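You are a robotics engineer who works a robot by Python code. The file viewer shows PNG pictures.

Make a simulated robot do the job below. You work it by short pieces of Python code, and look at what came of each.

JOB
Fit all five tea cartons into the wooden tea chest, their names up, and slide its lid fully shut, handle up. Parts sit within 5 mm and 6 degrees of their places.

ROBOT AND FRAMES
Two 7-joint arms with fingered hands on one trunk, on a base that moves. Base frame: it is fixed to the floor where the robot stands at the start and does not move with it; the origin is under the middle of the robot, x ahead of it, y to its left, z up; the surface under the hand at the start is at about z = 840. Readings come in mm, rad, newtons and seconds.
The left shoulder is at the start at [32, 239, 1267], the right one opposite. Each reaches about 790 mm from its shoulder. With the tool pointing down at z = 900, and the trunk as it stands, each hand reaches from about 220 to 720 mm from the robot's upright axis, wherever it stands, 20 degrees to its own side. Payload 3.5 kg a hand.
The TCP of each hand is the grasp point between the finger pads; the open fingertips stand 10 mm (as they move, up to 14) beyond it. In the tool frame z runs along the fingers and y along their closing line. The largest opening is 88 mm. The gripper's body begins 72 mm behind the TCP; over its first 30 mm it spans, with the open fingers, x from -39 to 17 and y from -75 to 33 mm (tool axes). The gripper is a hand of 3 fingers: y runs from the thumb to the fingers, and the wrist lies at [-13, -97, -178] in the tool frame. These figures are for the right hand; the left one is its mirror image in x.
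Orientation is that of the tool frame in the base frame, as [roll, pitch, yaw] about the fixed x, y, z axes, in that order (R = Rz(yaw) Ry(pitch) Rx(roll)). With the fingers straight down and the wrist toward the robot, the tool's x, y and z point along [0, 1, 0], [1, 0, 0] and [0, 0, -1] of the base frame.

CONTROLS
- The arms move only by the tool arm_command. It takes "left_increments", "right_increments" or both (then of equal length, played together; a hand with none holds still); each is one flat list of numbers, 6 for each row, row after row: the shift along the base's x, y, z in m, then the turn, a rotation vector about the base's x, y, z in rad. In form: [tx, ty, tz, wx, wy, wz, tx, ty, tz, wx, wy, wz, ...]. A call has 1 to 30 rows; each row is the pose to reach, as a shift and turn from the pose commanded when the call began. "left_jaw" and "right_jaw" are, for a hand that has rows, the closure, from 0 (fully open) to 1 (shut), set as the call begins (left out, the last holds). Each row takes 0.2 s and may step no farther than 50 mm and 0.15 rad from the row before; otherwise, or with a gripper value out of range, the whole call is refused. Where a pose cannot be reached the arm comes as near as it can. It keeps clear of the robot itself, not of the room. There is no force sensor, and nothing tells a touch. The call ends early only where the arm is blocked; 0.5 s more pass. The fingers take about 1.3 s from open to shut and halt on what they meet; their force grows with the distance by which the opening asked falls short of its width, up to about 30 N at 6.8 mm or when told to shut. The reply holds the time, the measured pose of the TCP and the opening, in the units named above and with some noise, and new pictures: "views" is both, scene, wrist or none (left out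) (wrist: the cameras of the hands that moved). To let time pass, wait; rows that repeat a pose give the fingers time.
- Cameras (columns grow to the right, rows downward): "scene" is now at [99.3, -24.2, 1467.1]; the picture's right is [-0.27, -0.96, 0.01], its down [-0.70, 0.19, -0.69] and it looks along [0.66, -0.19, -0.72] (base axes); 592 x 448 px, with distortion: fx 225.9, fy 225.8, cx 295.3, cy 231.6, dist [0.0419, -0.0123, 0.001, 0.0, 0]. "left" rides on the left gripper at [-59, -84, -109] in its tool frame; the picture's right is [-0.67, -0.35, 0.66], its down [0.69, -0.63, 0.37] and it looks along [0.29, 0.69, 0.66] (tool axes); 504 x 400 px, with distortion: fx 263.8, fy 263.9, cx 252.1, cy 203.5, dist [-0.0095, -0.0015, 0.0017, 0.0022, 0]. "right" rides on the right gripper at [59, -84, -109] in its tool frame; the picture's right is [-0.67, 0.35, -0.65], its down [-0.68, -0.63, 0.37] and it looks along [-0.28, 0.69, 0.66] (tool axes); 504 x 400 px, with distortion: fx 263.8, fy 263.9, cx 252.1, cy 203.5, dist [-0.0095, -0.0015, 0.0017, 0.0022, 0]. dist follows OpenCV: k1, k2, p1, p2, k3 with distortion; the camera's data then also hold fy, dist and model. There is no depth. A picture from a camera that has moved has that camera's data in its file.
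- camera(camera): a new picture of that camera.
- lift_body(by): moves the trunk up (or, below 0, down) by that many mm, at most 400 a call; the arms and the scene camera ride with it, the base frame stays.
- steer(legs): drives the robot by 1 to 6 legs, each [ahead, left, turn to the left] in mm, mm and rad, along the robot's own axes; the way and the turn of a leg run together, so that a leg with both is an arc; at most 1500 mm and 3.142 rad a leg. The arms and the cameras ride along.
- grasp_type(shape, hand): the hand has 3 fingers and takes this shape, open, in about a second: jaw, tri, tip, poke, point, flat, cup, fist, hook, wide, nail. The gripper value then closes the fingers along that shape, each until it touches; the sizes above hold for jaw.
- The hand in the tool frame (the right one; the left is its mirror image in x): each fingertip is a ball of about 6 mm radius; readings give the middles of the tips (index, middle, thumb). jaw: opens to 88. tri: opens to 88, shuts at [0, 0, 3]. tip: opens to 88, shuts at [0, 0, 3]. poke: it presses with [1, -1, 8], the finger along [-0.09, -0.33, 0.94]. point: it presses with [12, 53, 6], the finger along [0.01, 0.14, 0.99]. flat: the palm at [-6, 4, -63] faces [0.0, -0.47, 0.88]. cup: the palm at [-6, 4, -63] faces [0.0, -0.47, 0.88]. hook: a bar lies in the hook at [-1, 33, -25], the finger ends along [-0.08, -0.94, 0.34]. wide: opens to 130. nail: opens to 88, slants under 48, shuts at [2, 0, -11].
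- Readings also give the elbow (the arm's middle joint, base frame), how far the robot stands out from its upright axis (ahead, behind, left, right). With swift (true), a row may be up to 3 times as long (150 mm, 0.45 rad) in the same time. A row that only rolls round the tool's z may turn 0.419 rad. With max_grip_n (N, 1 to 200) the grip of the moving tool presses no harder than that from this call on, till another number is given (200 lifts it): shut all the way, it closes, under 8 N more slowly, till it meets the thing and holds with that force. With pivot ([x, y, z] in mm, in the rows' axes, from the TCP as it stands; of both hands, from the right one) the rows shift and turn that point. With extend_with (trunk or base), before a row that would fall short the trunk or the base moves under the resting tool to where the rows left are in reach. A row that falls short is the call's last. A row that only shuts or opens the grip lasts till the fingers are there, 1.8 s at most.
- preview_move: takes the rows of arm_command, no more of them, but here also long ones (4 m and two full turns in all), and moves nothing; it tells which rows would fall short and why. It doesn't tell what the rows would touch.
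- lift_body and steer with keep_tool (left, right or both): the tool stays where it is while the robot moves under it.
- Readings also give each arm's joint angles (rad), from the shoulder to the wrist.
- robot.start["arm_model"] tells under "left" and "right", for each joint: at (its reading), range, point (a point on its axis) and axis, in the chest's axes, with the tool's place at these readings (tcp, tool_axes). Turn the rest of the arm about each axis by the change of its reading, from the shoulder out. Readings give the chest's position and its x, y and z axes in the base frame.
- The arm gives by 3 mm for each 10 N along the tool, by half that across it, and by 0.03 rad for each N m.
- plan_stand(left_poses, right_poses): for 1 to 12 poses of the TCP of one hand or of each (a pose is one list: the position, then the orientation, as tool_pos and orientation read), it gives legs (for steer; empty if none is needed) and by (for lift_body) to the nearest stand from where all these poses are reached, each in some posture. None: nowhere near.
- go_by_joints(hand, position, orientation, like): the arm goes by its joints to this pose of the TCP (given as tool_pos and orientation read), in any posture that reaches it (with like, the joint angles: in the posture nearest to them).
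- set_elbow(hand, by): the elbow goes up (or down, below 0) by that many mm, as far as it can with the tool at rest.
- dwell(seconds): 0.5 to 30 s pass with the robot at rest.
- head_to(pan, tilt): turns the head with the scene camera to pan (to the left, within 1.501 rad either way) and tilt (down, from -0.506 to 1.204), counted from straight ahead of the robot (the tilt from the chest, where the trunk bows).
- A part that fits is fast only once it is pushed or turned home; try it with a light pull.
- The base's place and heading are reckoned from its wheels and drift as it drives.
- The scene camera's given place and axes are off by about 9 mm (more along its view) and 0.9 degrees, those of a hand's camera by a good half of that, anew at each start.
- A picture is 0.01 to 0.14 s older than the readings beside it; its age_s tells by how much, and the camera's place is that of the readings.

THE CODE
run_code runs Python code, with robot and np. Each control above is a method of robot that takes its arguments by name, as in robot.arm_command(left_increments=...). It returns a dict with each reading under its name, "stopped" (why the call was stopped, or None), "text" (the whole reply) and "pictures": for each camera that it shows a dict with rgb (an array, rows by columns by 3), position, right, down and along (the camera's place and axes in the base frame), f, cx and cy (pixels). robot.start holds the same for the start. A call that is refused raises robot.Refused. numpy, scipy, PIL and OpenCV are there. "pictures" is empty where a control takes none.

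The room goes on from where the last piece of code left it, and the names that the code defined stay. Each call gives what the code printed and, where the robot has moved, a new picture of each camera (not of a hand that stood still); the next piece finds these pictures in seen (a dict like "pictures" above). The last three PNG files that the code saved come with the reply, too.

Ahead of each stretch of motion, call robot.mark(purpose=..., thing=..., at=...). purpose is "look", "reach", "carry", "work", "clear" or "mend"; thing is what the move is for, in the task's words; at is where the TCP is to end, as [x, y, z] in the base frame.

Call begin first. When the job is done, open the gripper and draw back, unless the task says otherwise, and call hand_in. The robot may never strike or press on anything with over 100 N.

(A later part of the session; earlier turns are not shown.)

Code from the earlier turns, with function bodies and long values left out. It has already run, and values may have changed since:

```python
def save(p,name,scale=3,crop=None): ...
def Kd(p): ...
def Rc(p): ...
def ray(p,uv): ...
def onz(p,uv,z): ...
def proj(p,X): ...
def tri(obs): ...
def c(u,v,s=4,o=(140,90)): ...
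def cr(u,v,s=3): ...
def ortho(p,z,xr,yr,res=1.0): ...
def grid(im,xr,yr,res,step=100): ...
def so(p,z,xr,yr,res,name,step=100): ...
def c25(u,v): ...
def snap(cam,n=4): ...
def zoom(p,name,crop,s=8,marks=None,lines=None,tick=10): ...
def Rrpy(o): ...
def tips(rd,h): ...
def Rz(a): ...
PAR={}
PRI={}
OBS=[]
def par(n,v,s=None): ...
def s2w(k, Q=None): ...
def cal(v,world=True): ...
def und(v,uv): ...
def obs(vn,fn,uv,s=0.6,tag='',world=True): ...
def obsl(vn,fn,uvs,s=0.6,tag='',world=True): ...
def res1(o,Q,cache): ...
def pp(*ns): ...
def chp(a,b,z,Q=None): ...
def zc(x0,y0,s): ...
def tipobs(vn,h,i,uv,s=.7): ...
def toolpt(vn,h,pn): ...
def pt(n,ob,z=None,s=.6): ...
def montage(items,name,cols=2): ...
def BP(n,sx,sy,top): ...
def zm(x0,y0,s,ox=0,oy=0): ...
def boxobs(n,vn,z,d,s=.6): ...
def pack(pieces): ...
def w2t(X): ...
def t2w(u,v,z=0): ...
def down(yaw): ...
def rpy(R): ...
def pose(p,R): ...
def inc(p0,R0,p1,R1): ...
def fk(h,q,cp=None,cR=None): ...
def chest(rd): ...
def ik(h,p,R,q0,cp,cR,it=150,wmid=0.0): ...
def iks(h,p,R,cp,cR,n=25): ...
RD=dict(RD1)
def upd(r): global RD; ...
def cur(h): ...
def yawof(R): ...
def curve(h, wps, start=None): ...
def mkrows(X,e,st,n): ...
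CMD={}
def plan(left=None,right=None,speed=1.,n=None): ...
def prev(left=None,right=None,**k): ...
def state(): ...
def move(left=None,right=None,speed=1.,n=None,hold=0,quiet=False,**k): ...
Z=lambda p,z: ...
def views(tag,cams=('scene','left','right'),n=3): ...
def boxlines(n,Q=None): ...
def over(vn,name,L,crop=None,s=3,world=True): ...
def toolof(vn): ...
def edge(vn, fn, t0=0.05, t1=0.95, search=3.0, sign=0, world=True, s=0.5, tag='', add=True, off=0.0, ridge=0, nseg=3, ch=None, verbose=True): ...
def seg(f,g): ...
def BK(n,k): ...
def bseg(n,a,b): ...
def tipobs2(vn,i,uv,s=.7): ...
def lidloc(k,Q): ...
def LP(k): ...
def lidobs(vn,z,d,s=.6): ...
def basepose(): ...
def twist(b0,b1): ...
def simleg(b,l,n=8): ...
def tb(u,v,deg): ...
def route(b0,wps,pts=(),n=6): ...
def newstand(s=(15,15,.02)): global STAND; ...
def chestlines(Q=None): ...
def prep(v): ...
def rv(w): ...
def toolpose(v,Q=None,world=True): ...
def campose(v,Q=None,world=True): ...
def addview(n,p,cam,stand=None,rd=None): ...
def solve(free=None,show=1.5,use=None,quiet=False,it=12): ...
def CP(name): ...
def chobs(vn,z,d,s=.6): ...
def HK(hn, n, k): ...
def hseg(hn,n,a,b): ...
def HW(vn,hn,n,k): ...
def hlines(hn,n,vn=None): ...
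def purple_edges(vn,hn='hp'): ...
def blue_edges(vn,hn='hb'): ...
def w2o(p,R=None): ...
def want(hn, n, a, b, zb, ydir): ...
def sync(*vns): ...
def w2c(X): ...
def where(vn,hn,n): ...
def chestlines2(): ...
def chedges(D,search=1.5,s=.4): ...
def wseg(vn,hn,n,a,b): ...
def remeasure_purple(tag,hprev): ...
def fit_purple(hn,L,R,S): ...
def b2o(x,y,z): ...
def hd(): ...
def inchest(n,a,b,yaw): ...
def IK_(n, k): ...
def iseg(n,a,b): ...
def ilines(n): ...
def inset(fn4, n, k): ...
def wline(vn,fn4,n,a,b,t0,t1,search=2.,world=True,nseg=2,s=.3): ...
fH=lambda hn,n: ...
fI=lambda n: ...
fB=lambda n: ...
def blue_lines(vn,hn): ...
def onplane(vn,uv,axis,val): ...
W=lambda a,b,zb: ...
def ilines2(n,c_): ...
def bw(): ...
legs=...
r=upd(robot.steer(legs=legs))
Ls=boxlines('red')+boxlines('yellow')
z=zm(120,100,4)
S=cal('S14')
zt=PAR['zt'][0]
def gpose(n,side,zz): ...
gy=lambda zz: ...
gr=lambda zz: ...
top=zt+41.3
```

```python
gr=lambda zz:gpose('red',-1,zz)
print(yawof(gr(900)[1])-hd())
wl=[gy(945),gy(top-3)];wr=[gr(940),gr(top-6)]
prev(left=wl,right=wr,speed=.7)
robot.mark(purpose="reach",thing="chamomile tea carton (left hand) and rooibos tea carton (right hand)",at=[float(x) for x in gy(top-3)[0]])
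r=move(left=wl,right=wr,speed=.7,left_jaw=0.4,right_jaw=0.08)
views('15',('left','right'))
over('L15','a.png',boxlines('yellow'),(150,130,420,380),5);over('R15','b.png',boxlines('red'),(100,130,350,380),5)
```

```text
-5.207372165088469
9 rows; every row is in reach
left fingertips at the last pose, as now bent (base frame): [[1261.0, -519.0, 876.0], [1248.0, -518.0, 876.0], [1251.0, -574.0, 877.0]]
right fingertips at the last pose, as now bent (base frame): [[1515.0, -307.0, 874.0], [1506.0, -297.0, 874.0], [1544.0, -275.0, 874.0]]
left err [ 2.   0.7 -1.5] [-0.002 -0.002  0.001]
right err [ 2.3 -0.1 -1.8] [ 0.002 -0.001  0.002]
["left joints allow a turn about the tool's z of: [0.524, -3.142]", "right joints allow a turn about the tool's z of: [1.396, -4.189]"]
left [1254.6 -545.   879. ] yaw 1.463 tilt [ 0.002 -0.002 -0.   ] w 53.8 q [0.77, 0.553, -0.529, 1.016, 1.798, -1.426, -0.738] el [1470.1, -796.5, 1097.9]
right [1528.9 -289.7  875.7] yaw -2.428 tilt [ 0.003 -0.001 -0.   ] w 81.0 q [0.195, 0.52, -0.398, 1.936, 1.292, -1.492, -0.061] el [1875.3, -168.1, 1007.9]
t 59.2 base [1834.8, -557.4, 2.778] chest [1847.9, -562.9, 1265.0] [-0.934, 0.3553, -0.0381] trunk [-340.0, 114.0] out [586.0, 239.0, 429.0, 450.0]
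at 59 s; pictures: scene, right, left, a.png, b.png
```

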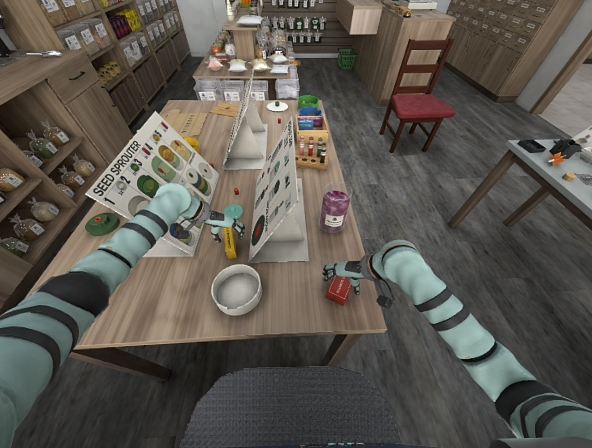

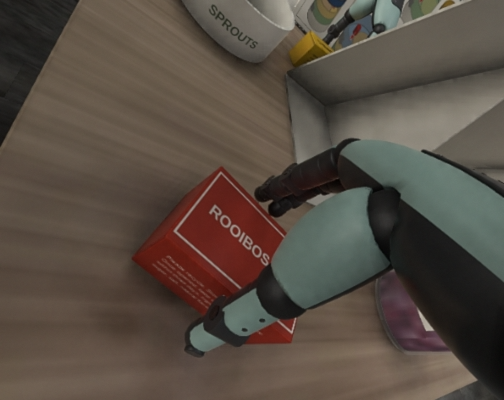

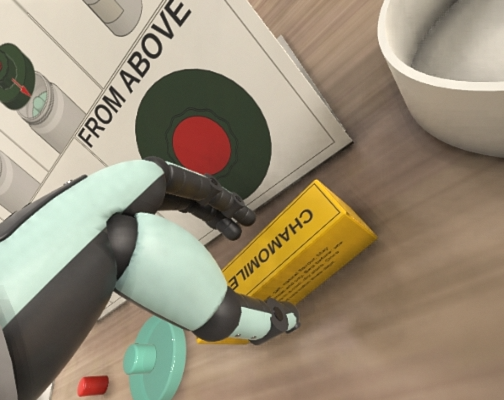

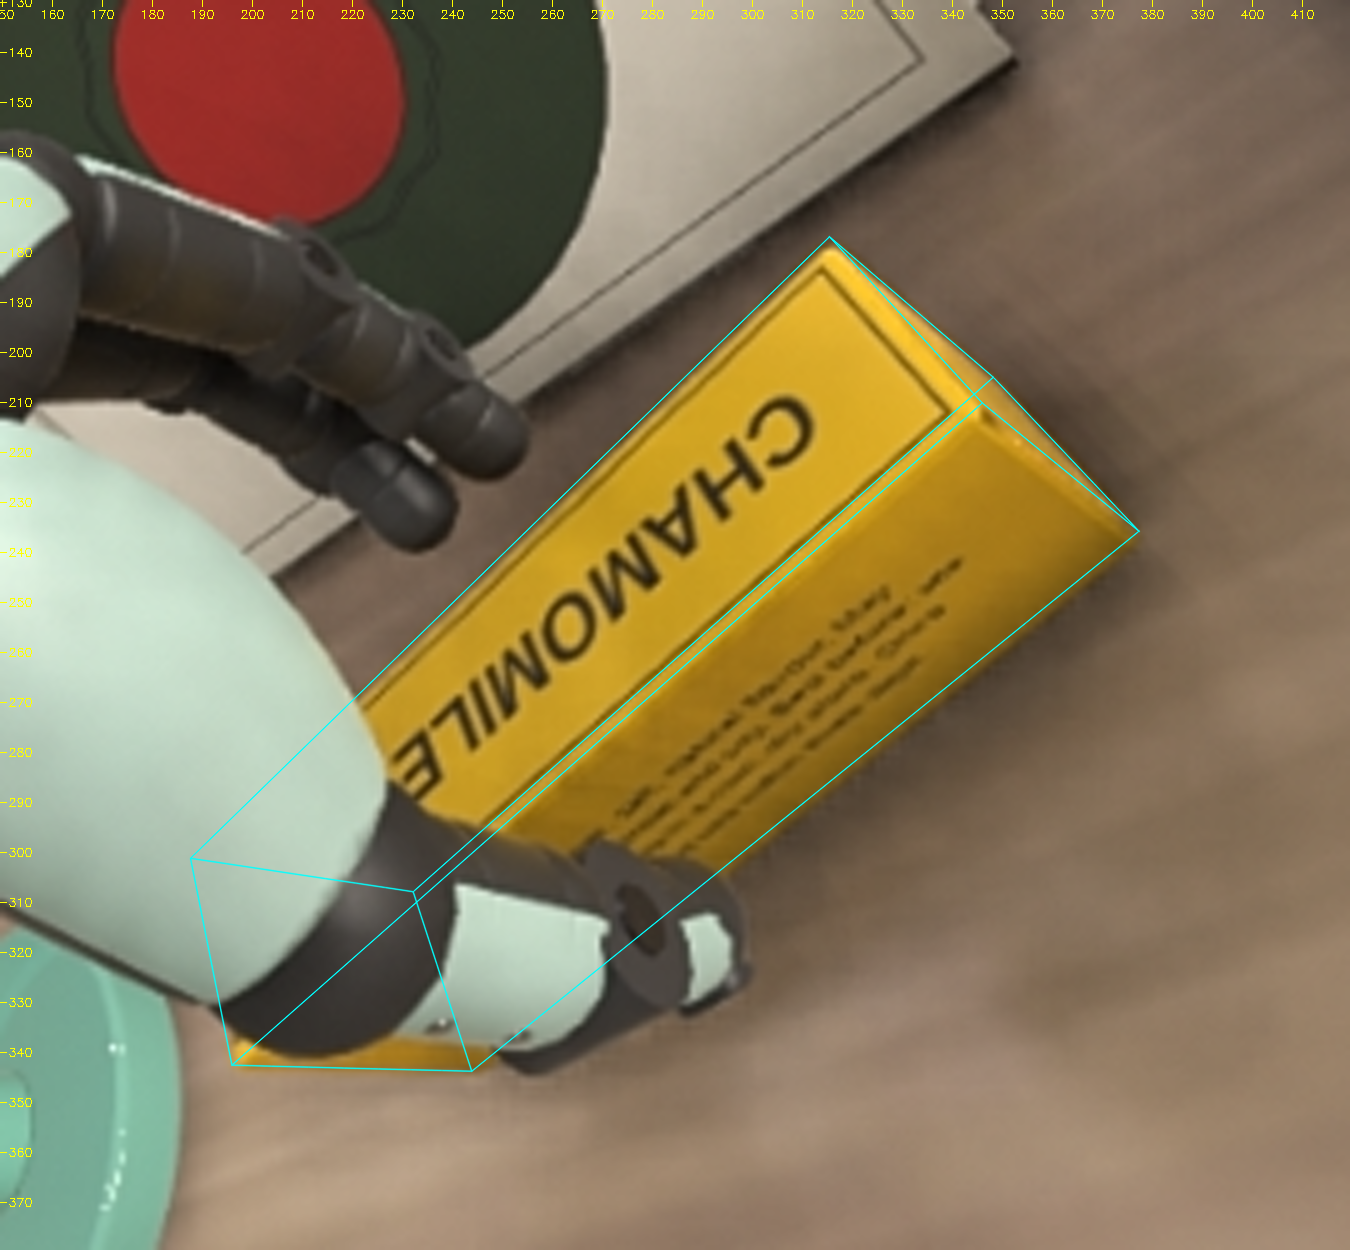

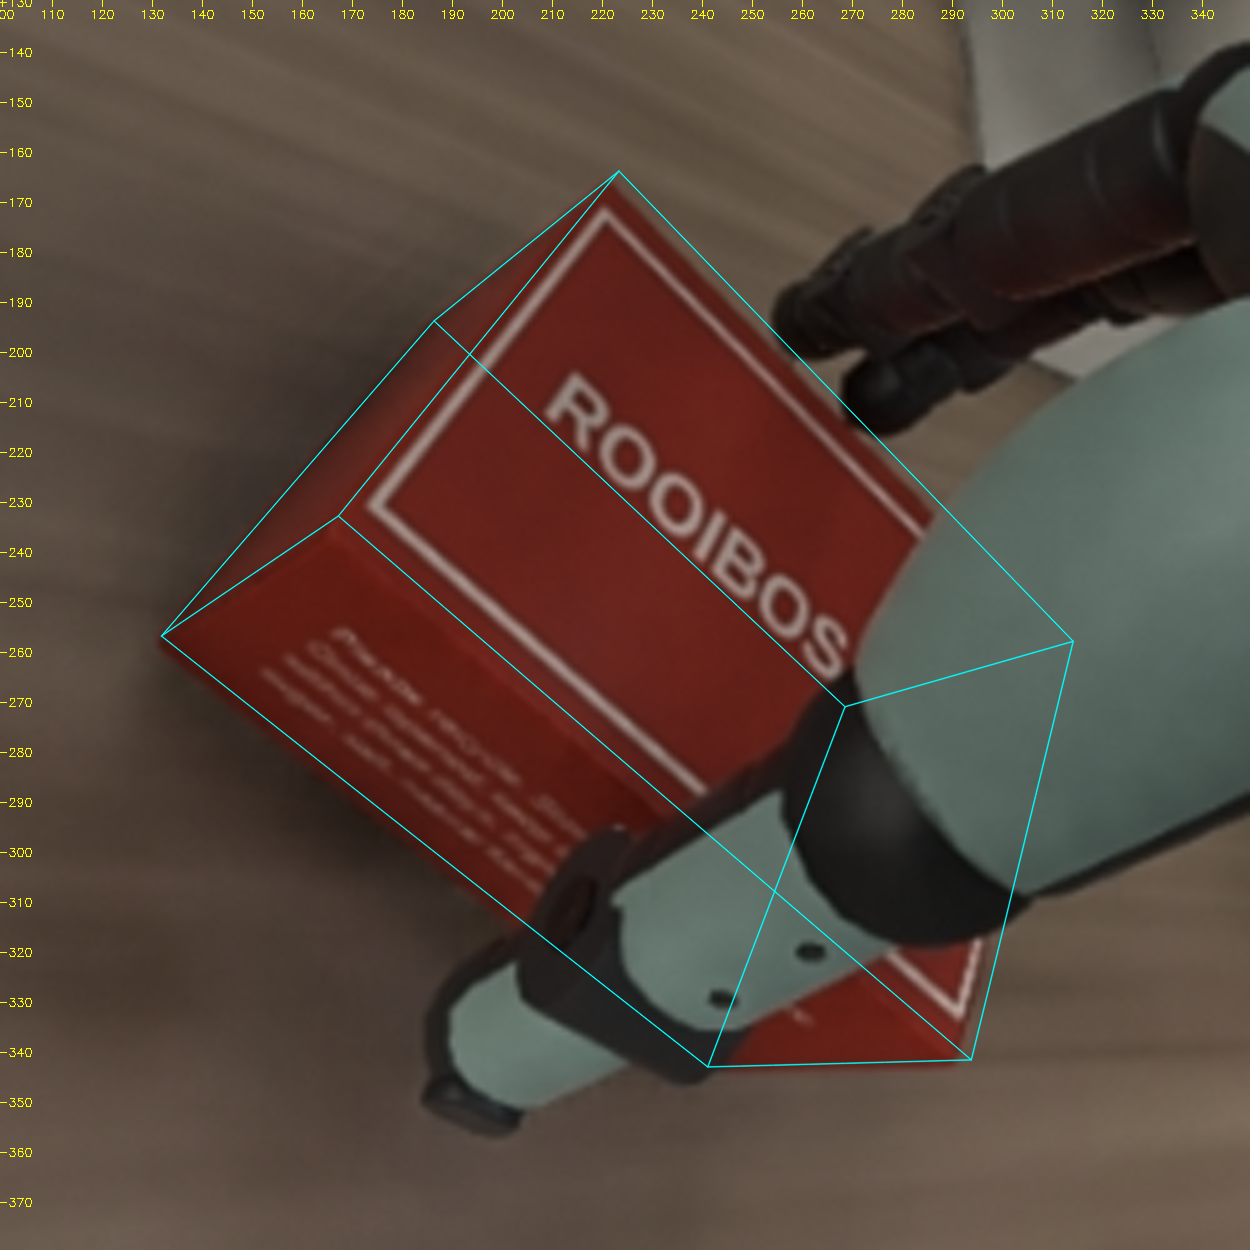

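```python
robot.mark(purpose="reach",thing="grip the chamomile and rooibos tea cartons",at=[float(x) for x in cur('left')[0]])
r=upd(robot.arm_command(left_increments=[0.]*6,right_increments=[0.]*6,left_jaw=1.,right_jaw=1.,max_grip_n=25));print(RD['left_grip_width'],RD['right_grip_width'],RD['left_fingertips'],RD['right_fingertips'])
views('16',('left','right'),2)
assert RD['left_grip_width']>12 and RD['right_grip_width']>38
(pl,Rl),(pr,Rr)=CMD['left'],CMD['right']
wl=[(Z(pl,950),Rl),(b2o(490,185,1005),hd()-1.15),(b2o(390,175,1015),hd()-1.0)]
wr=[(Z(pr,930),Rr),(b2o(385,-180,990),hd()+0.7)]
prev(left=wl,right=wr,speed=.8)
robot.mark(purpose="carry",thing="chamomile and rooibos tea cartons to the tea chest",at=[float(x) for x in wl[-1][0]])
r=move(left=wl,right=wr,speed=.8)
views('17',('left','right'),2)
montage([('L16',(160,140,410,370),3),('L17',(160,140,410,370),3),('R16',(110,140,340,370),3),('R17',(110,140,340,370),3)],'a.png')
```

```text
19.9 50.4 [[-4.5, 13.9, 3.7], [9.3, 13.3, 4.0], [-0.2, -21.1, 2.8]] [[4.4, 31.3, 4.9], [-8.5, 31.2, 2.8], [0.6, -30.7, 3.1]]
9 rows; every row is in reach
left fingertips at the last pose, as now bent (base frame): [[1411.0, -567.0, 1011.0], [1397.0, -570.0, 1011.0], [1413.0, -603.0, 1012.0]]
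right fingertips at the last pose, as now bent (base frame): [[1511.0, -267.0, 986.0], [1507.0, -254.0, 987.0], [1568.0, -242.0, 986.0]]
left err [-0.8  0.6  1.2] [-0.004 -0.001 -0.002]
right err [ 1.1  1.1 -0.5] [ 0.006 -0.004 -0.002]
["left joints allow a turn about the tool's z of: [4.538, -1.571]", "right joints allow a turn about the tool's z of: [1.571, -4.887]"]
left [1407.3 -581.7 1016.2] yaw 1.776 tilt [0.005 0.    0.   ] w 16.0 q [0.497, 1.0, -0.483, 2.185, 1.611, -1.433, 0.365] el [1511.6, -942.6, 1127.4]
right [1540.1 -251.1  989.5] yaw -2.807 tilt [ 0.006 -0.004 -0.   ] w 43.7 q [0.272, 0.689, -0.279, 2.255, 1.351, -1.754, 0.63] el [1869.0, -119.2, 1042.2]
t 63.2 base [1834.8, -557.4, 2.778] chest [1848.4, -562.8, 1265.1] [-0.934, 0.3553, -0.0381] trunk [-340.0, 114.0] out [438.0, 239.0, 549.0, 494.0]
at 63 s; pictures: scene, right, left, a.png
```

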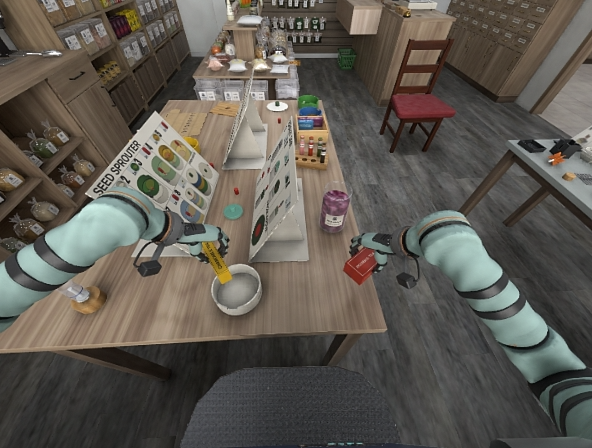

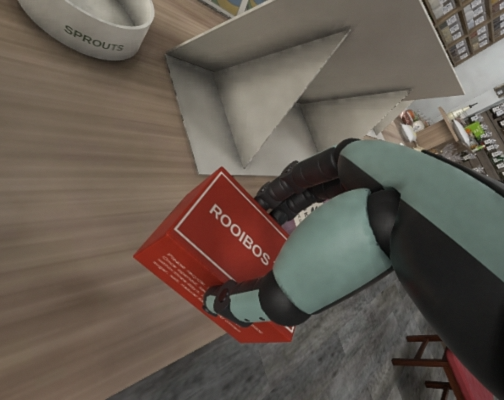

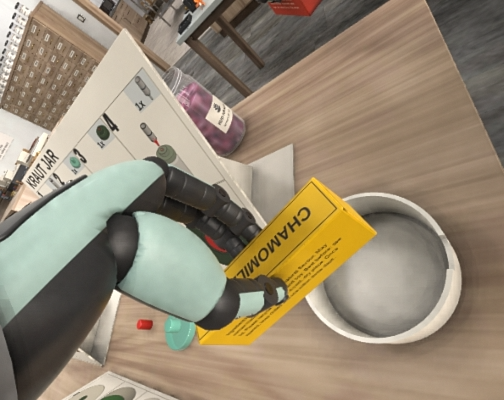

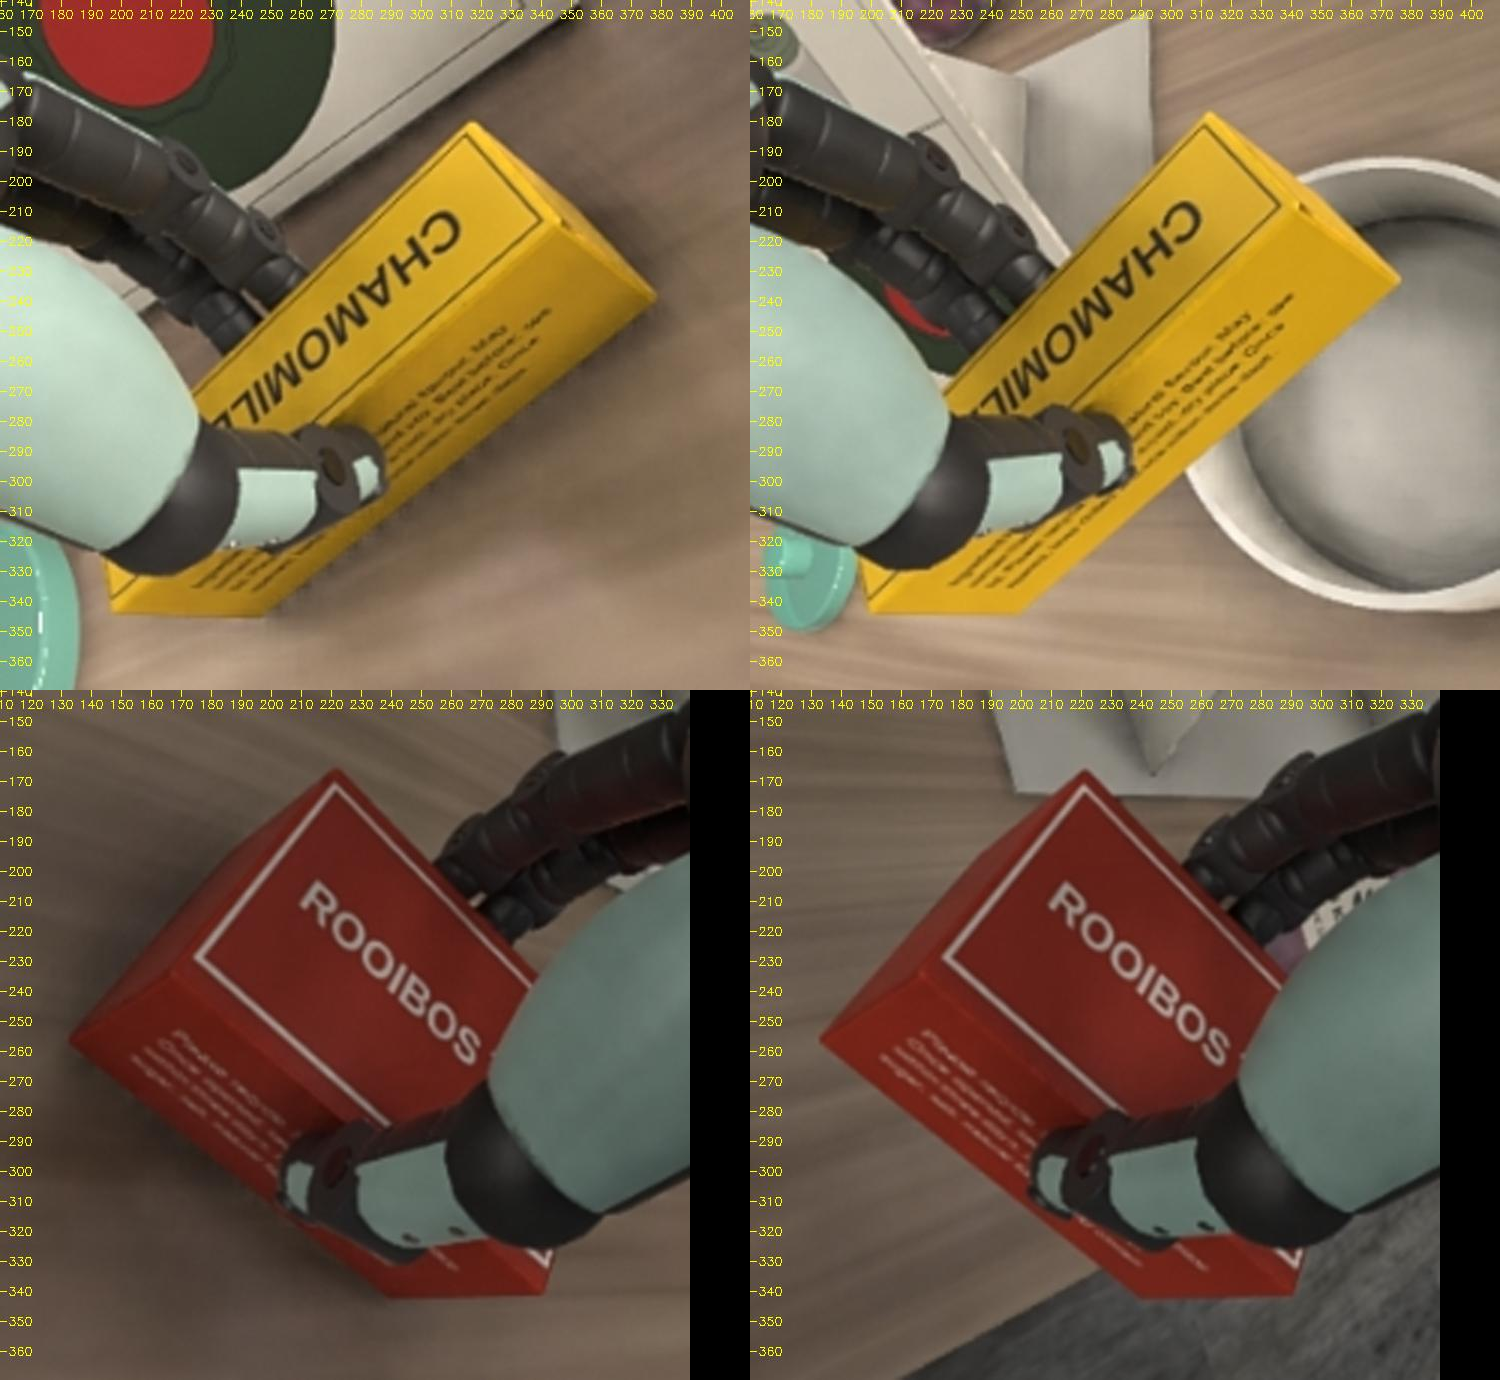

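```python
prev(right=[(b2o(425,0,945),hd()),(b2o(425,0,885),hd())])
prev(left=[(b2o(385,20,945),hd()),(b2o(410,20,900),hd())])
legs=route(bw(),[tb(1850,20,-168),tb(1400,-470,-92),tb(640,-480,-90),tb(440,-300,-90)],[(438,-180),(450,175),(438,300),(200,549),(200,-494)],3)
```

```text
9 rows; every row is in reach
right fingertips at the last pose, as now bent (base frame): [[1409.0, -400.0, 881.0], [1413.0, -387.0, 882.0], [1466.0, -417.0, 881.0]]
11 rows; every row is in reach
left fingertips at the last pose, as now bent (base frame): [[1434.0, -421.0, 897.0], [1429.0, -434.0, 896.0], [1464.0, -436.0, 897.0]]
  u  1765 v   178 h  183  clear  352 [[1318.0, 22.0], [1325.0, 378.0], [1344.0, 502.0], [1595.0, 737.0], [1538.0, -304.0]]
  u  1810 v   101 h  188  clear  397 [[1353.0, -20.0], [1387.0, 333.0], [1416.0, 456.0], [1685.0, 671.0], [1547.0, -363.0]]
  u  1850 v    20 h  192  clear  437 [[1384.0, -65.0], [1446.0, 285.0], [1484.0, 405.0], [1769.0, 599.0], [1552.0, -422.0]]
  u  1780 v  -206 h -143  clear  421 [[1322.0, -84.0], [1528.0, 206.0], [1613.0, 298.0], [1954.0, 351.0], [1321.0, -478.0]]
  u  1620 v  -381 h -117  clear  433 [[1259.0, -74.0], [1568.0, 99.0], [1685.0, 146.0], [2015.0, 49.0], [1089.0, -430.0]]
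  u  1400 v  -470 h  -92  clear  470 [[1205.0, -39.0], [1559.0, -14.0], [1685.0, -22.0], [1942.0, -251.0], [899.0, -287.0]]
  u  1147 v  -476 h  -91  clear  476 [[957.0, -43.0], [1311.0, -22.0], [1436.0, -31.0], [1691.0, -264.0], [648.0, -288.0]]
  u   893 v  -480 h  -91  clear  480 [[708.0, -44.0], [1063.0, -28.0], [1188.0, -38.0], [1440.0, -273.0], [397.0, -285.0]]
  u   640 v  -480 h  -90  clear  480 [[460.0, -42.0], [815.0, -30.0], [940.0, -42.0], [1189.0, -280.0], [146.0, -280.0]]
  u   573 v  -420 h  -90  clear  420 [[393.0, 18.0], [748.0, 30.0], [873.0, 18.0], [1122.0, -220.0], [79.0, -220.0]]
  u   507 v  -360 h  -90  clear  360 [[327.0, 78.0], [682.0, 90.0], [807.0, 78.0], [1056.0, -160.0], [13.0, -160.0]]
  u   440 v  -300 h  -90  clear  300 [[260.0, 138.0], [615.0, 150.0], [740.0, 138.0], [989.0, -100.0], [-54.0, -100.0]]
[[-158.085, -218.105, 0.231], [-92.76, -710.651, 1.326], [3.266, -760.097, 0.035], [180.0, -200.0, 0.0]]
at 63 s; pictures: scene
```

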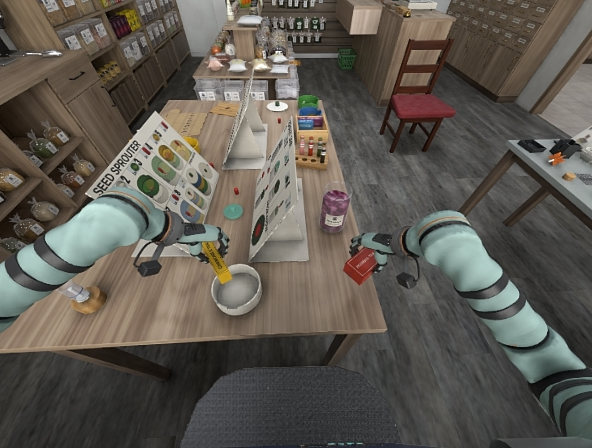

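```python
robot.mark(purpose="carry",thing="chamomile and rooibos tea cartons to the tea chest",at=[float(x) for x in t2w(260,85,990)])
r=upd(robot.steer(legs=legs));state()
print([l for l in r['text'].split('\n') if not l.startswith(('left_','right_','chest','clock','trunk'))])
CMD.clear();newstand((25,25,.03));views('18')
# the packed cartons have moved since they were first measured: give them new parameters
OBS[:]=[o for o in OBS if not(o['v'] in('R11','L11') and (o['tag'].startswith(('pC','purpleW'))))]
inchest('purple',-71.3,0.4,0);inchest('blue',-41.5,-27,0)
Ls=chestlines2()+ilines('blue')+ilines('purple')
over('S18','a.png',Ls,(240,170,370,290),10);over('L18','b.png',Ls);over('R18','c.png',Ls)
```

```text
left [ 844.2  -39.3 1015.9] yaw -2.900 tilt [ 0.004 -0.003 -0.   ] w 16.5 q [0.496, 1.002, -0.483, 2.189, 1.611, -1.433, 0.367] el [1199.7, 74.7, 1127.8]
right [509.4  78.1 989. ] yaw -1.199 tilt [-0.005 -0.001  0.   ] w 42.3 q [0.264, 0.688, -0.276, 2.258, 1.346, -1.747, 0.621] el [369.1, 401.4, 1039.1]
t 74.5 base [803.0, 380.3, -1.899] chest [808.0, 397.2, 1265.7] [-0.3217, -0.9461, -0.0385] trunk [-340.0, 114.0] out [437.0, 259.0, 549.0, 495.0]
['robot x, y, heading: [803.0, 380.3, -1.899]', 'stands out: [437.0, 259.0, 549.0, 495.0]', 'head pan, tilt: [0.002, 0.85]', 'cut short: leg 2']
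at 75 s; pictures: scene, right, left, a.png, b.png, c.png
```

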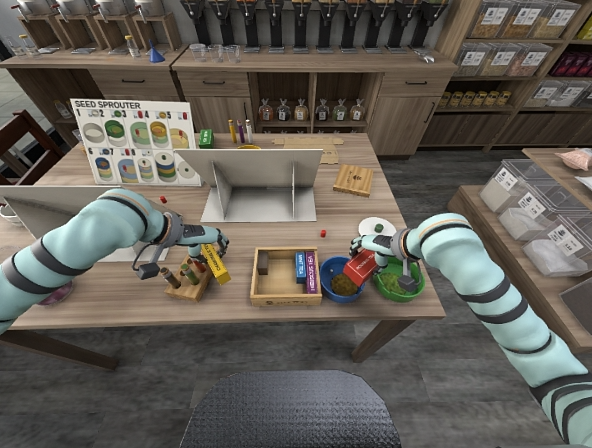

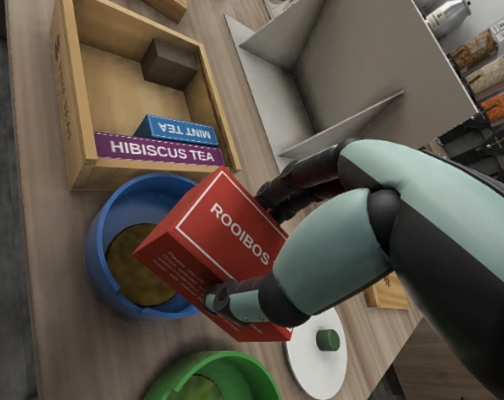

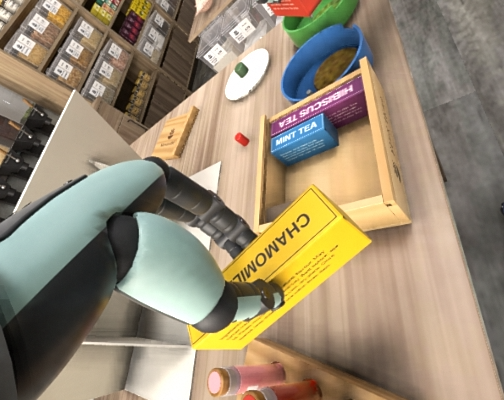

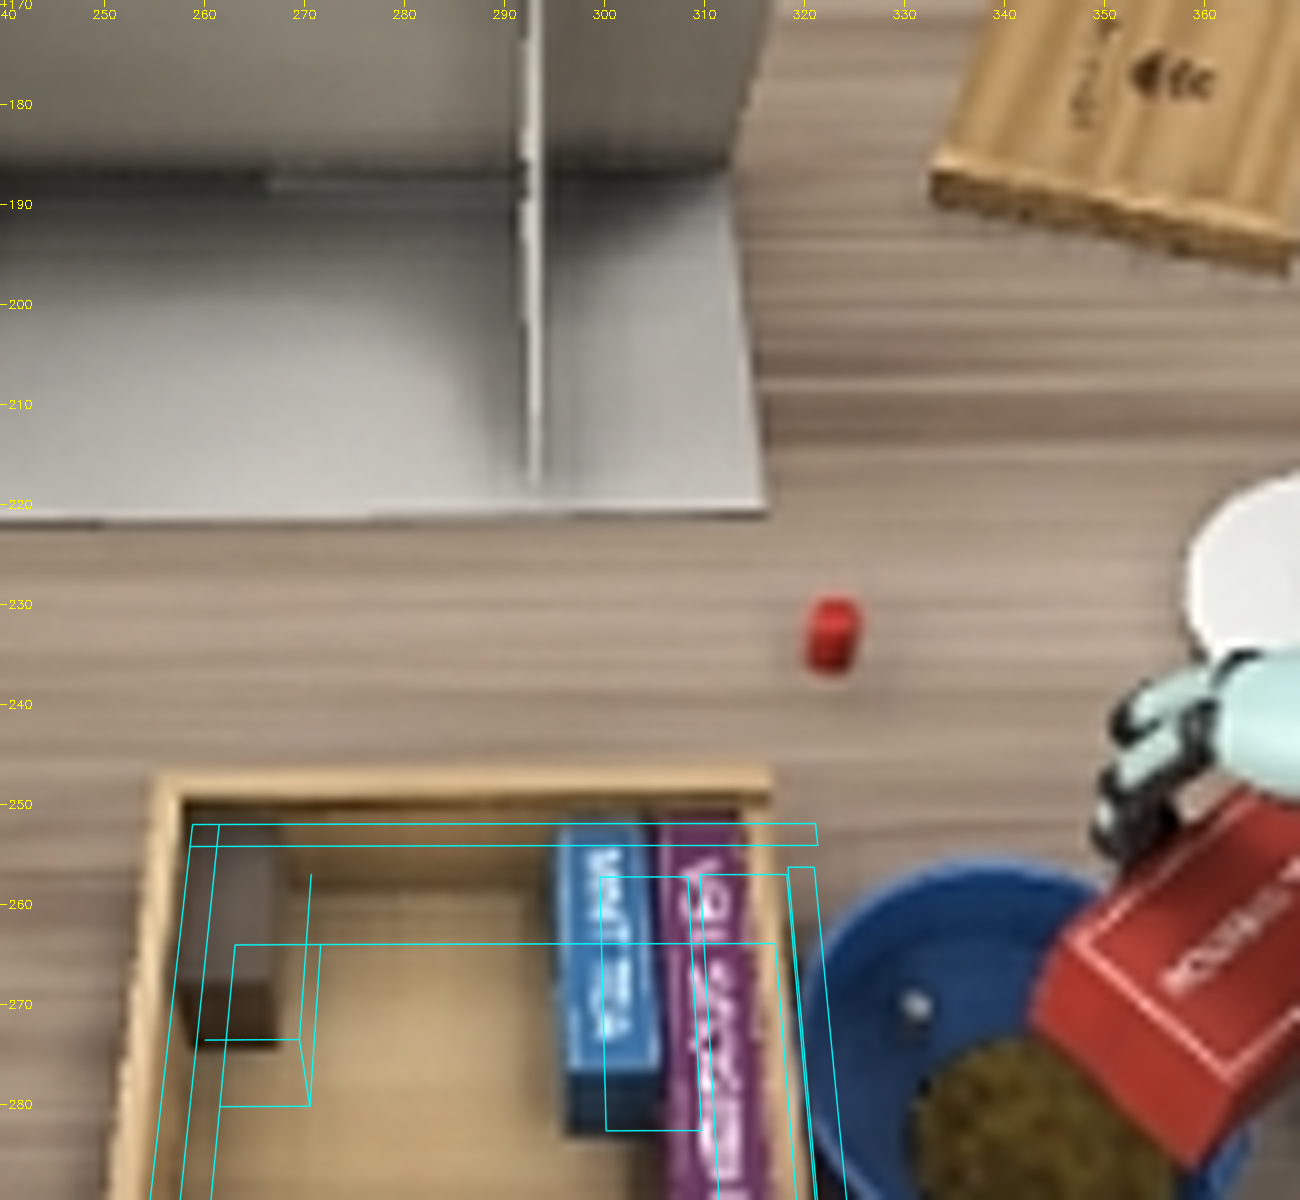

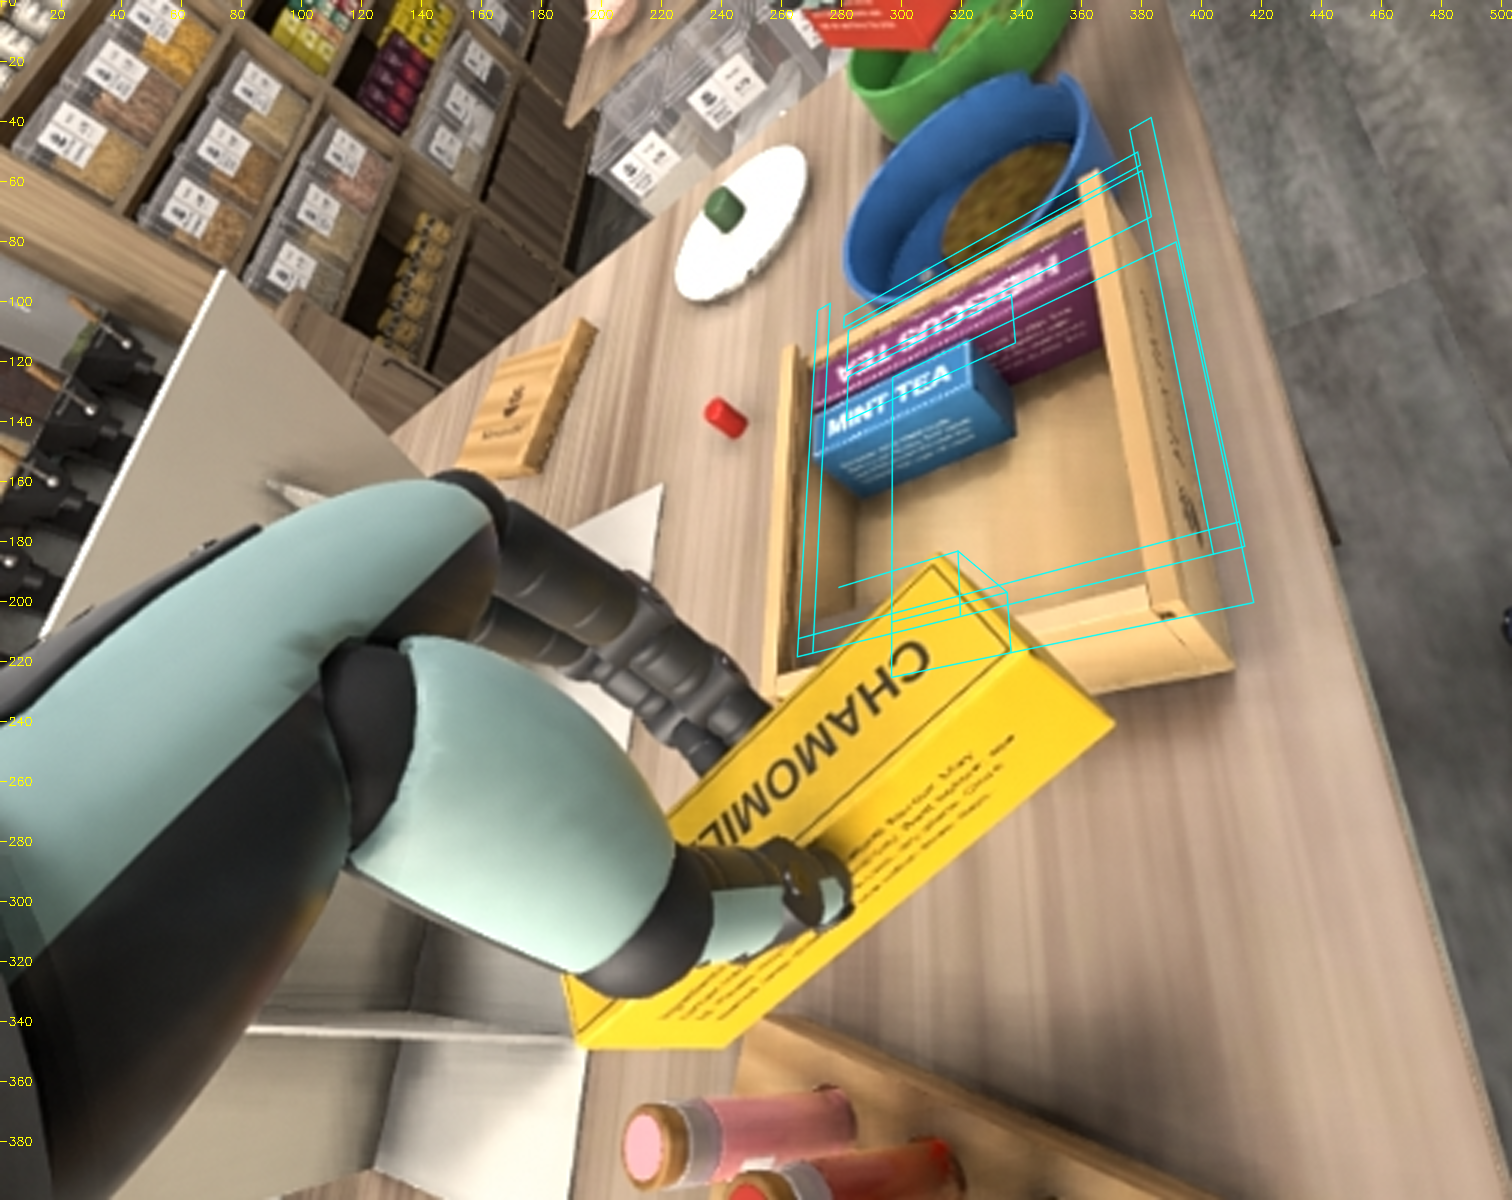

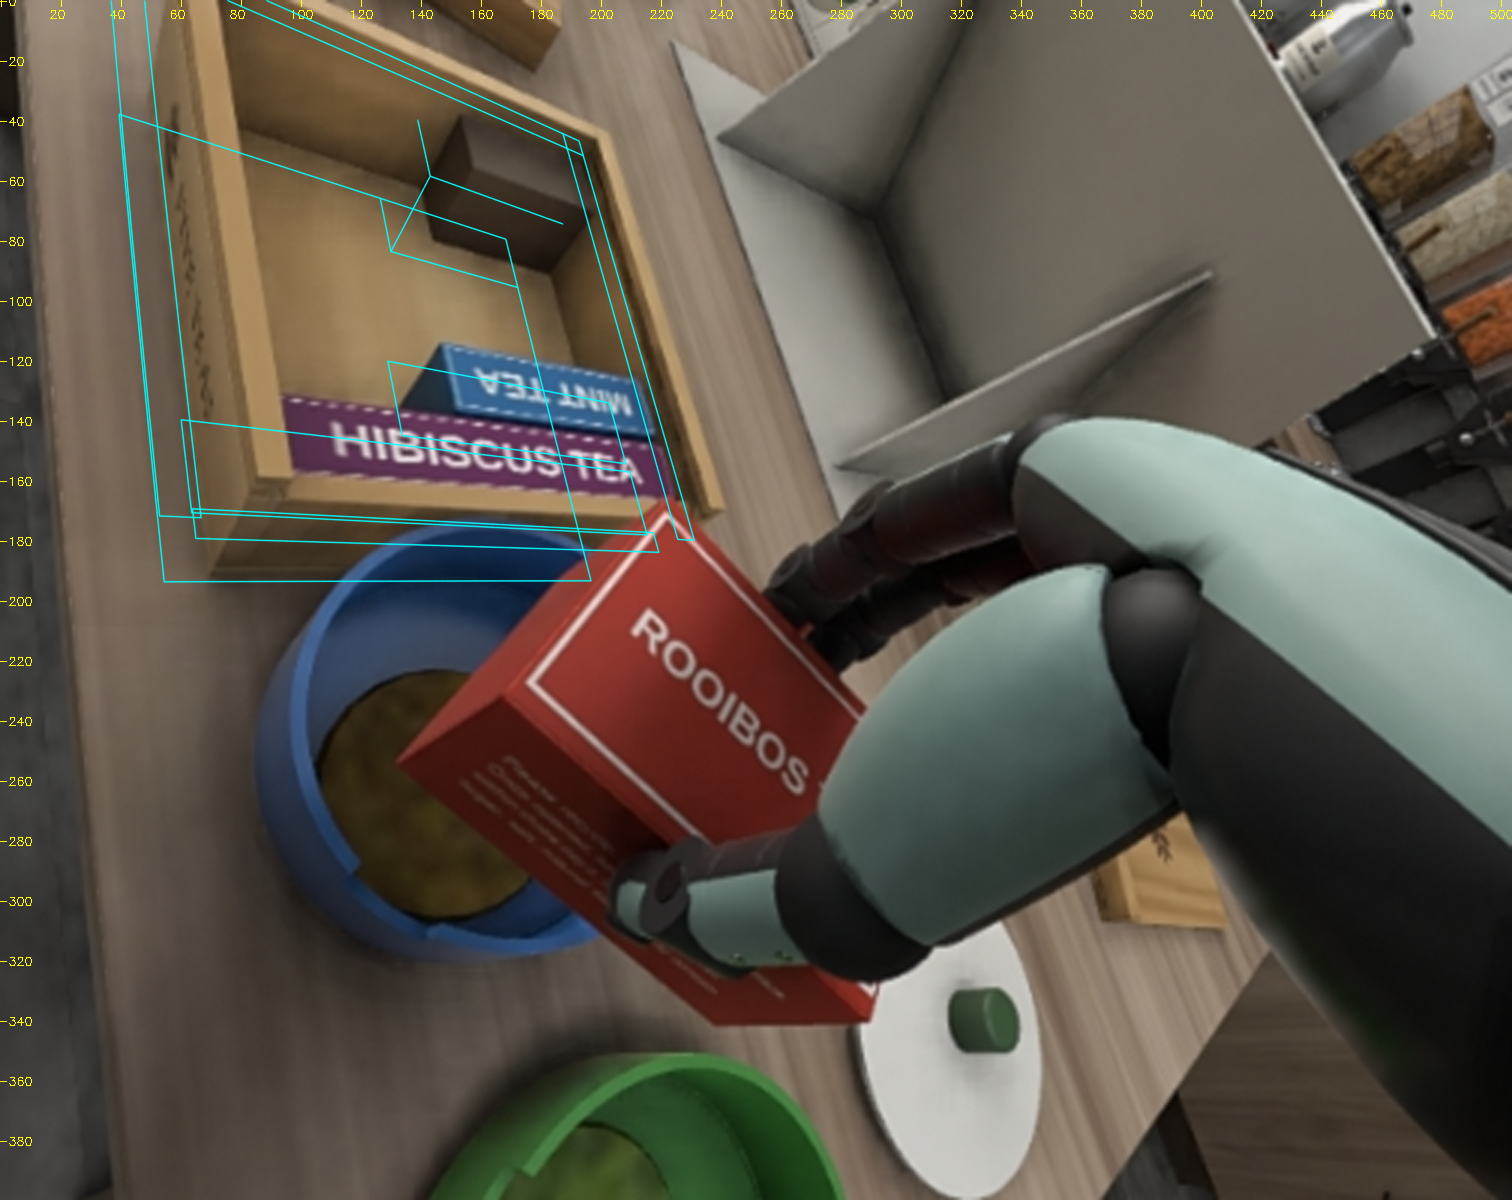

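```python
print(RD['left_fingertips'],RD['right_fingertips'])
z=zm(0,0,3)
chobs('S18',zm(240,170,10),dict(FRt=(158,774),NRt=(770,768),bNLb=(281,1047)),.8);obs('S18',lambda Q:Q['cap'],zm(240,170,10)(835,618),.6,'cap');obs('S18',lambda Q:Q['signc'],zm(240,170,10)(768,515),.6,'signc')
chobs('L18',z,dict(NLt=(1098,170),NRt=(785,346),FLb=(1234,668)),1.)
chobs('R18',z,dict(FRt=(608,133),NRt=(724,511),NLt=(259,478),NLb=(208,573),bNLb=(433,238),bNRb=(550,273)),1.)
par('hy18',[3,-2,-2.5,0,0,0],[5,3,3,.08,.08,.08]);par('hr18',[0,-1,-7,0,0,0],[5,3,3,.05,.05,.05]);par('yellow_i',[2.3,1.9],[1,1])
for k,q in {'-+t':(938,551),'--b':(1117,722),'+-t':(579,1047),'+-b':(725,1047)}.items(): obs('L18',HK('hy18','yellow',k),z(*q),1.,'hy'+k,'tool')
for k,q in {'++t':(668,498),'+-t':(502,695),'+-b':(396,763),'--b':(715,1026),'--t':(870,1022)}.items(): obs('R18',HK('hr18','red',k),z(*q),1.,'hr'+k,'tool')
# views just before the grip
z=zm(150,130,5);boxobs('yellow','L15',z,dict(FLt=(832,245),FRb=(1140,539),NRt=(233,1064)),.8)
z=zm(100,130,5);boxobs('red','R15',z,dict(FRt=(610,184),FLb=(157,645),NLt=(960,1065)),.8)
solve(quiet=True)
def dline(vn,fn4,n,a,b,t0,t1,search=2.,world=True,nseg=2,s=.3):
    return edge(vn,seg(inset(fn4,n,a),inset(fn4,n,b)),t0,t1,search,world=world,s=s,tag=n+'W'+a+b,ridge=-1,nseg=nseg)
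YC=[.5,.5,-1];RC=[1,-.5,-.5]
for a,b,t0,t1 in[('++','-+',.03,.7),('+-','--',.03,.5),('++','+-',.15,.85)]: dline('L15',fB('yellow'),'yellow',a,b,t0,t1,3)
edge('L15',bseg('yellow','FRb','NRb'),.05,.5,2,tag='yRb',ch=YC);edge('L15',bseg('yellow','FLt','NLt'),.05,.6,2,tag='yLt',ch=YC);edge('L15',bseg('yellow','NRt','NRb'),.1,.9,2,tag='yNv',ch=YC,nseg=2)
for a,b,t0,t1 in[('+-','--',.03,.6),('++','-+',.03,.55),('++','+-',.1,.9)]: wline('R15',fB('red'),'red',a,b,t0,t1,3)
edge('R15',bseg('red','FLb','NLb'),.05,.55,2,tag='rLb',ch=RC);edge('R15',bseg('red','NLt','NLb'),.1,.7,2,tag='rNv',ch=RC,nseg=2)
def yellow_edges(vn,hn,bottom=True):
    T=dict(world='tool',s=.4,ch=YC)
    for a,b,t0,t1 in[('-+','++',.03,.3),('--','+-',.03,.33),('-+','--',.15,.85)]: dline(vn,fH(hn,'yellow'),'yellow',a,b,t0,t1,2.5,world='tool')
    edge(vn,hseg(hn,'yellow','-+t','++t'),.03,.6,2,tag='y+t',**T);edge(vn,hseg(hn,'yellow','+-t','+-b'),.1,.85,2,tag='yFv',nseg=2,**T)
    if bottom: edge(vn,hseg(hn,'yellow','--b','+-b'),.03,.5,2,tag='y-b',**T);edge(vn,hseg(hn,'yellow','--b','+-b'),.8,.98,2,tag='y-b2',nseg=1,**T);edge(vn,hseg(hn,'yellow','-+b','--b'),.3,.85,2,tag='yNb',nseg=1,**T)
def red_edges(vn,hn,bottom=True):
    T=dict(world='tool',s=.4,ch=RC)
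    for a,b,t0,t1 in[('++','-+',.03,.6),('+-','--',.03,.4),('++','+-',.1,.9)]: wline(vn,fH(hn,'red'),'red',a,b,t0,t1,3,world='tool')
    edge(vn,hseg(hn,'red','--b','--t'),.1,.85,2,tag='rFv',nseg=2,**T)
    if bottom: edge(vn,hseg(hn,'red','+-b','--b'),.03,.5,2,tag='r-b',**T);edge(vn,hseg(hn,'red','+-b','--b'),.8,.97,2,tag='r-b2',nseg=1,**T);edge(vn,hseg(hn,'red','++b','+-b'),.15,.85,2,tag='rNb',nseg=2,**T)
yellow_edges('L18','hy18');red_edges('R18','hr18')
chedges({'L18':[('NLt','FLt',.05,.9),('pNLt','pFLt',.15,.9),('NRt','FRt',.05,.9),('pNRt','pFRt',.1,.9),('FLb','FRb',.05,.3),('lNL','lNR',.1,.5),('FLti','FRti',.1,.35)],
 'R18':[('NLt','FLt',.05,.8),('pNLt','pFLt',.05,.8),('FLt','FRt',.35,.9),('FLti','FRti',.35,.9),('NRt','FRt',.05,.9),('pNRt','pFRt',.1,.9),('lNL','lNR',.05,.7),('lNLi','lNRi',.05,.8),('bNLb','bNRb',.1,.9)],
 'S18':[('NLt','FLt',.05,.95),('FLt','FRt',.05,.9),('FLti','FRti',.1,.9),('NRt','FRt',.05,.95),('pNRt','pFRt',.05,.9)]},1.6)
solve(quiet=True)
for vn in('L18','R18'):
    for a,b,t0,t1 in[('++','+-',.1,.9),('-+','--',.1,.9)]: wline(vn,fI('blue'),'blue',a,b,t0,t1,2.5)
    wline(vn,fI('purple'),'purple','++','+-',.1,.9,2)
edge('R18',iseg('blue','++t','++b'),.1,.6,3,tag='bv',ch=[-1,0,1],nseg=1);edge('L18',iseg('blue','++b','+-b'),.1,.9,3,tag='bb',ch=[-1,0,1]);edge('L18',iseg('blue','++b','-+b'),.1,.8,3,tag='bb2',ch=[-1,0,1],nseg=1)
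solve(show=1.6);pp('st3','chd','blk','hy18','hr18','yellow_d','red_d','yellow_i','red_i','blueC','purpleC')
```

```text
[[-1.1, 12.2, 2.9], [8.5, 12.2, 1.5], [2.4, -19.8, 2.1]] [[6.4, 29.9, 4.0], [-8.0, 31.6, 3.7], [1.4, -29.7, 2.7]]
cost 229.6 prior 43.4 n 928 it 3
   L15 yellowW++-+ [0.8, 0.4] [46, 42]
   L15 yellowW+--- [0.7, 0.5] [63, 58]
   L15 yellowW+++- [0.2, 0.2] [71, 68]
   L15 yRb [-0.5, -0.6, -0.7] [20, 19, 19]
   L15 yLt [0.6, 0.4, 0.3] [34, 33, 28]
   L15 yNv [0.1] [23]
   R15 redW+--- [-0.0, -0.0] [62, 58]
   R15 redW++-+ [0.1, -0.0] [61, 50]
   R15 redW+++- [-0.4, -0.4] [55, 58]
   R15 rLb [0.2, 0.2, 0.2] [13, 12, 12]
   R15 rNv [0.2, 0.3] [15, 14]
   L18 yellowW-+++ [0.4, 0.5] [55, 53]
   L18 yellowW--+- [0.7, 0.8] [76, 73]
   L18 yellowW-+-- [-0.2, -0.3] [75, 77]
   L18 y+t [0.2, 0.4, 0.4] [32, 29, 36]
   L18 yFv [0.4, 0.2] [42, 43]
   L18 y-b [0.0, 0.1, 0.1] [46, 45, 46]
   L18 y-b2 [0.0] [42]
   L18 yNb [] []
   R18 redW++-+ [-0.3, -0.1] [77, 48]
   R18 redW+--- [-0.4, -0.4] [74, 58]
   R18 redW+++- [-0.0, -0.2] [87, 78]
   R18 rFv [-0.2, 0.2] [9, 10]
   R18 r-b [-0.2, -0.1, 0.1] [6, 6, 17]
   R18 r-b2 [-0.3] [9]
   R18 rNb [1.3, 1.4] [33, 21]
   L18 NLtFLt [0.2, -0.6] [34, 26]
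   L18 pNLtpFLt [0.3, -0.5] [76, 25]
   L18 NRtFRt [0.6, 0.1] [22, 19]
   L18 pNRtpFRt [0.4, -0.1] [60, 49]
   L18 FLbFRb [-0.3, -0.3] [54, 53]
   L18 lNLlNR [0.2, 0.1] [80, 90]
   L18 FLtiFRti [-0.6, -0.7] [34, 15]
   R18 NLtFLt [-0.2, -0.6] [25, 23]
   R18 pNLtpFLt [-0.1, -0.4] [25, 39]
   R18 FLtFRt [-0.2, -0.2] [46, 40]
   R18 FLtiFRti [-0.1, -0.2] [45, 57]
   R18 NRtFRt [0.1, -0.1] [18, 16]
   R18 pNRtpFRt [0.0, -0.3] [43, 44]
   R18 lNLlNR [-0.1, -0.3] [36, 42]
   R18 lNLilNRi [-1.2, -1.2] [36, 42]
   R18 bNLbbNRb [0.4, 0.2] [33, 30]
   S18 NLtFLt [-0.3, -0.3] [47, 43]
   S18 FLtFRt [-0.1, 0.0] [65, 55]
   S18 FLtiFRti [0.0, 0.0] [48, 84]
   S18 NRtFRt [] []
   S18 pNRtpFRt [0.0, -0.4] [73, 75]
cost 255.7 prior 45.4 n 1021 it 2
   L18 blueW+++- [0.2, -0.1] [41, 43]
   L18 blueW-+-- [0.4, 0.2] [55, 71]
   L18 purpleW+++- [-0.1, -0.1] [44, 67]
   R18 blueW+++- [-0.1, -0.5] [25, 40]
   R18 blueW-+-- [0.5, 0.1] [43, 50]
   R18 purpleW+++- [-0.4, -0.5] [45, 50]
   R18 bv [-0.1] [26]
   L18 bb [0.5, 0.3, 0.1] [29, 31, 25]
   L18 bb2 [0.2] [24]
  res L8 hp-+t [-0.4 -1.7]
  res L8 hp--b [-1.7  1. ]
  res R11 bNLt [-0.7  1.8]
cost 259.7 prior 45.3 n 1038 it 2
st3 [16.726 21.65  -0.015] +- [1.376 0.931 0.003]
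chd [184.892 156.407  60.862   8.349   5.749  50.264   7.903] +- [0.323 0.271 0.321 0.268 0.364 0.358 0.132]
blk [26.876 55.253 41.042] +- [0.383 0.35  0.4  ]
hy18 [ 4.014 -3.348 -2.938 -0.014  0.034 -0.024] +- [0.468 0.532 0.713 0.006 0.008 0.005]
hr18 [-1.637  1.096 -5.707  0.002  0.02   0.011] +- [0.311 0.423 0.519 0.004 0.005 0.004]
yellow_d [110.039  26.243  40.854] +- [0.689 0.279 0.38 ]
red_d [82.459 53.785 41.533] +- [0.322 0.394 0.36 ]
yellow_i [2.376 1.893] +- [0.246 0.13 ]
red_i [1.869 4.301] +- [0.152 0.159]
blueC [-41.645 -26.791   0.016] +- [0.252 0.494 0.01 ]
purpleC [-70.872   0.401   0.003] +- [0.294 5.    0.008]
at 75 s; pictures: none, as the robot has not moved
```

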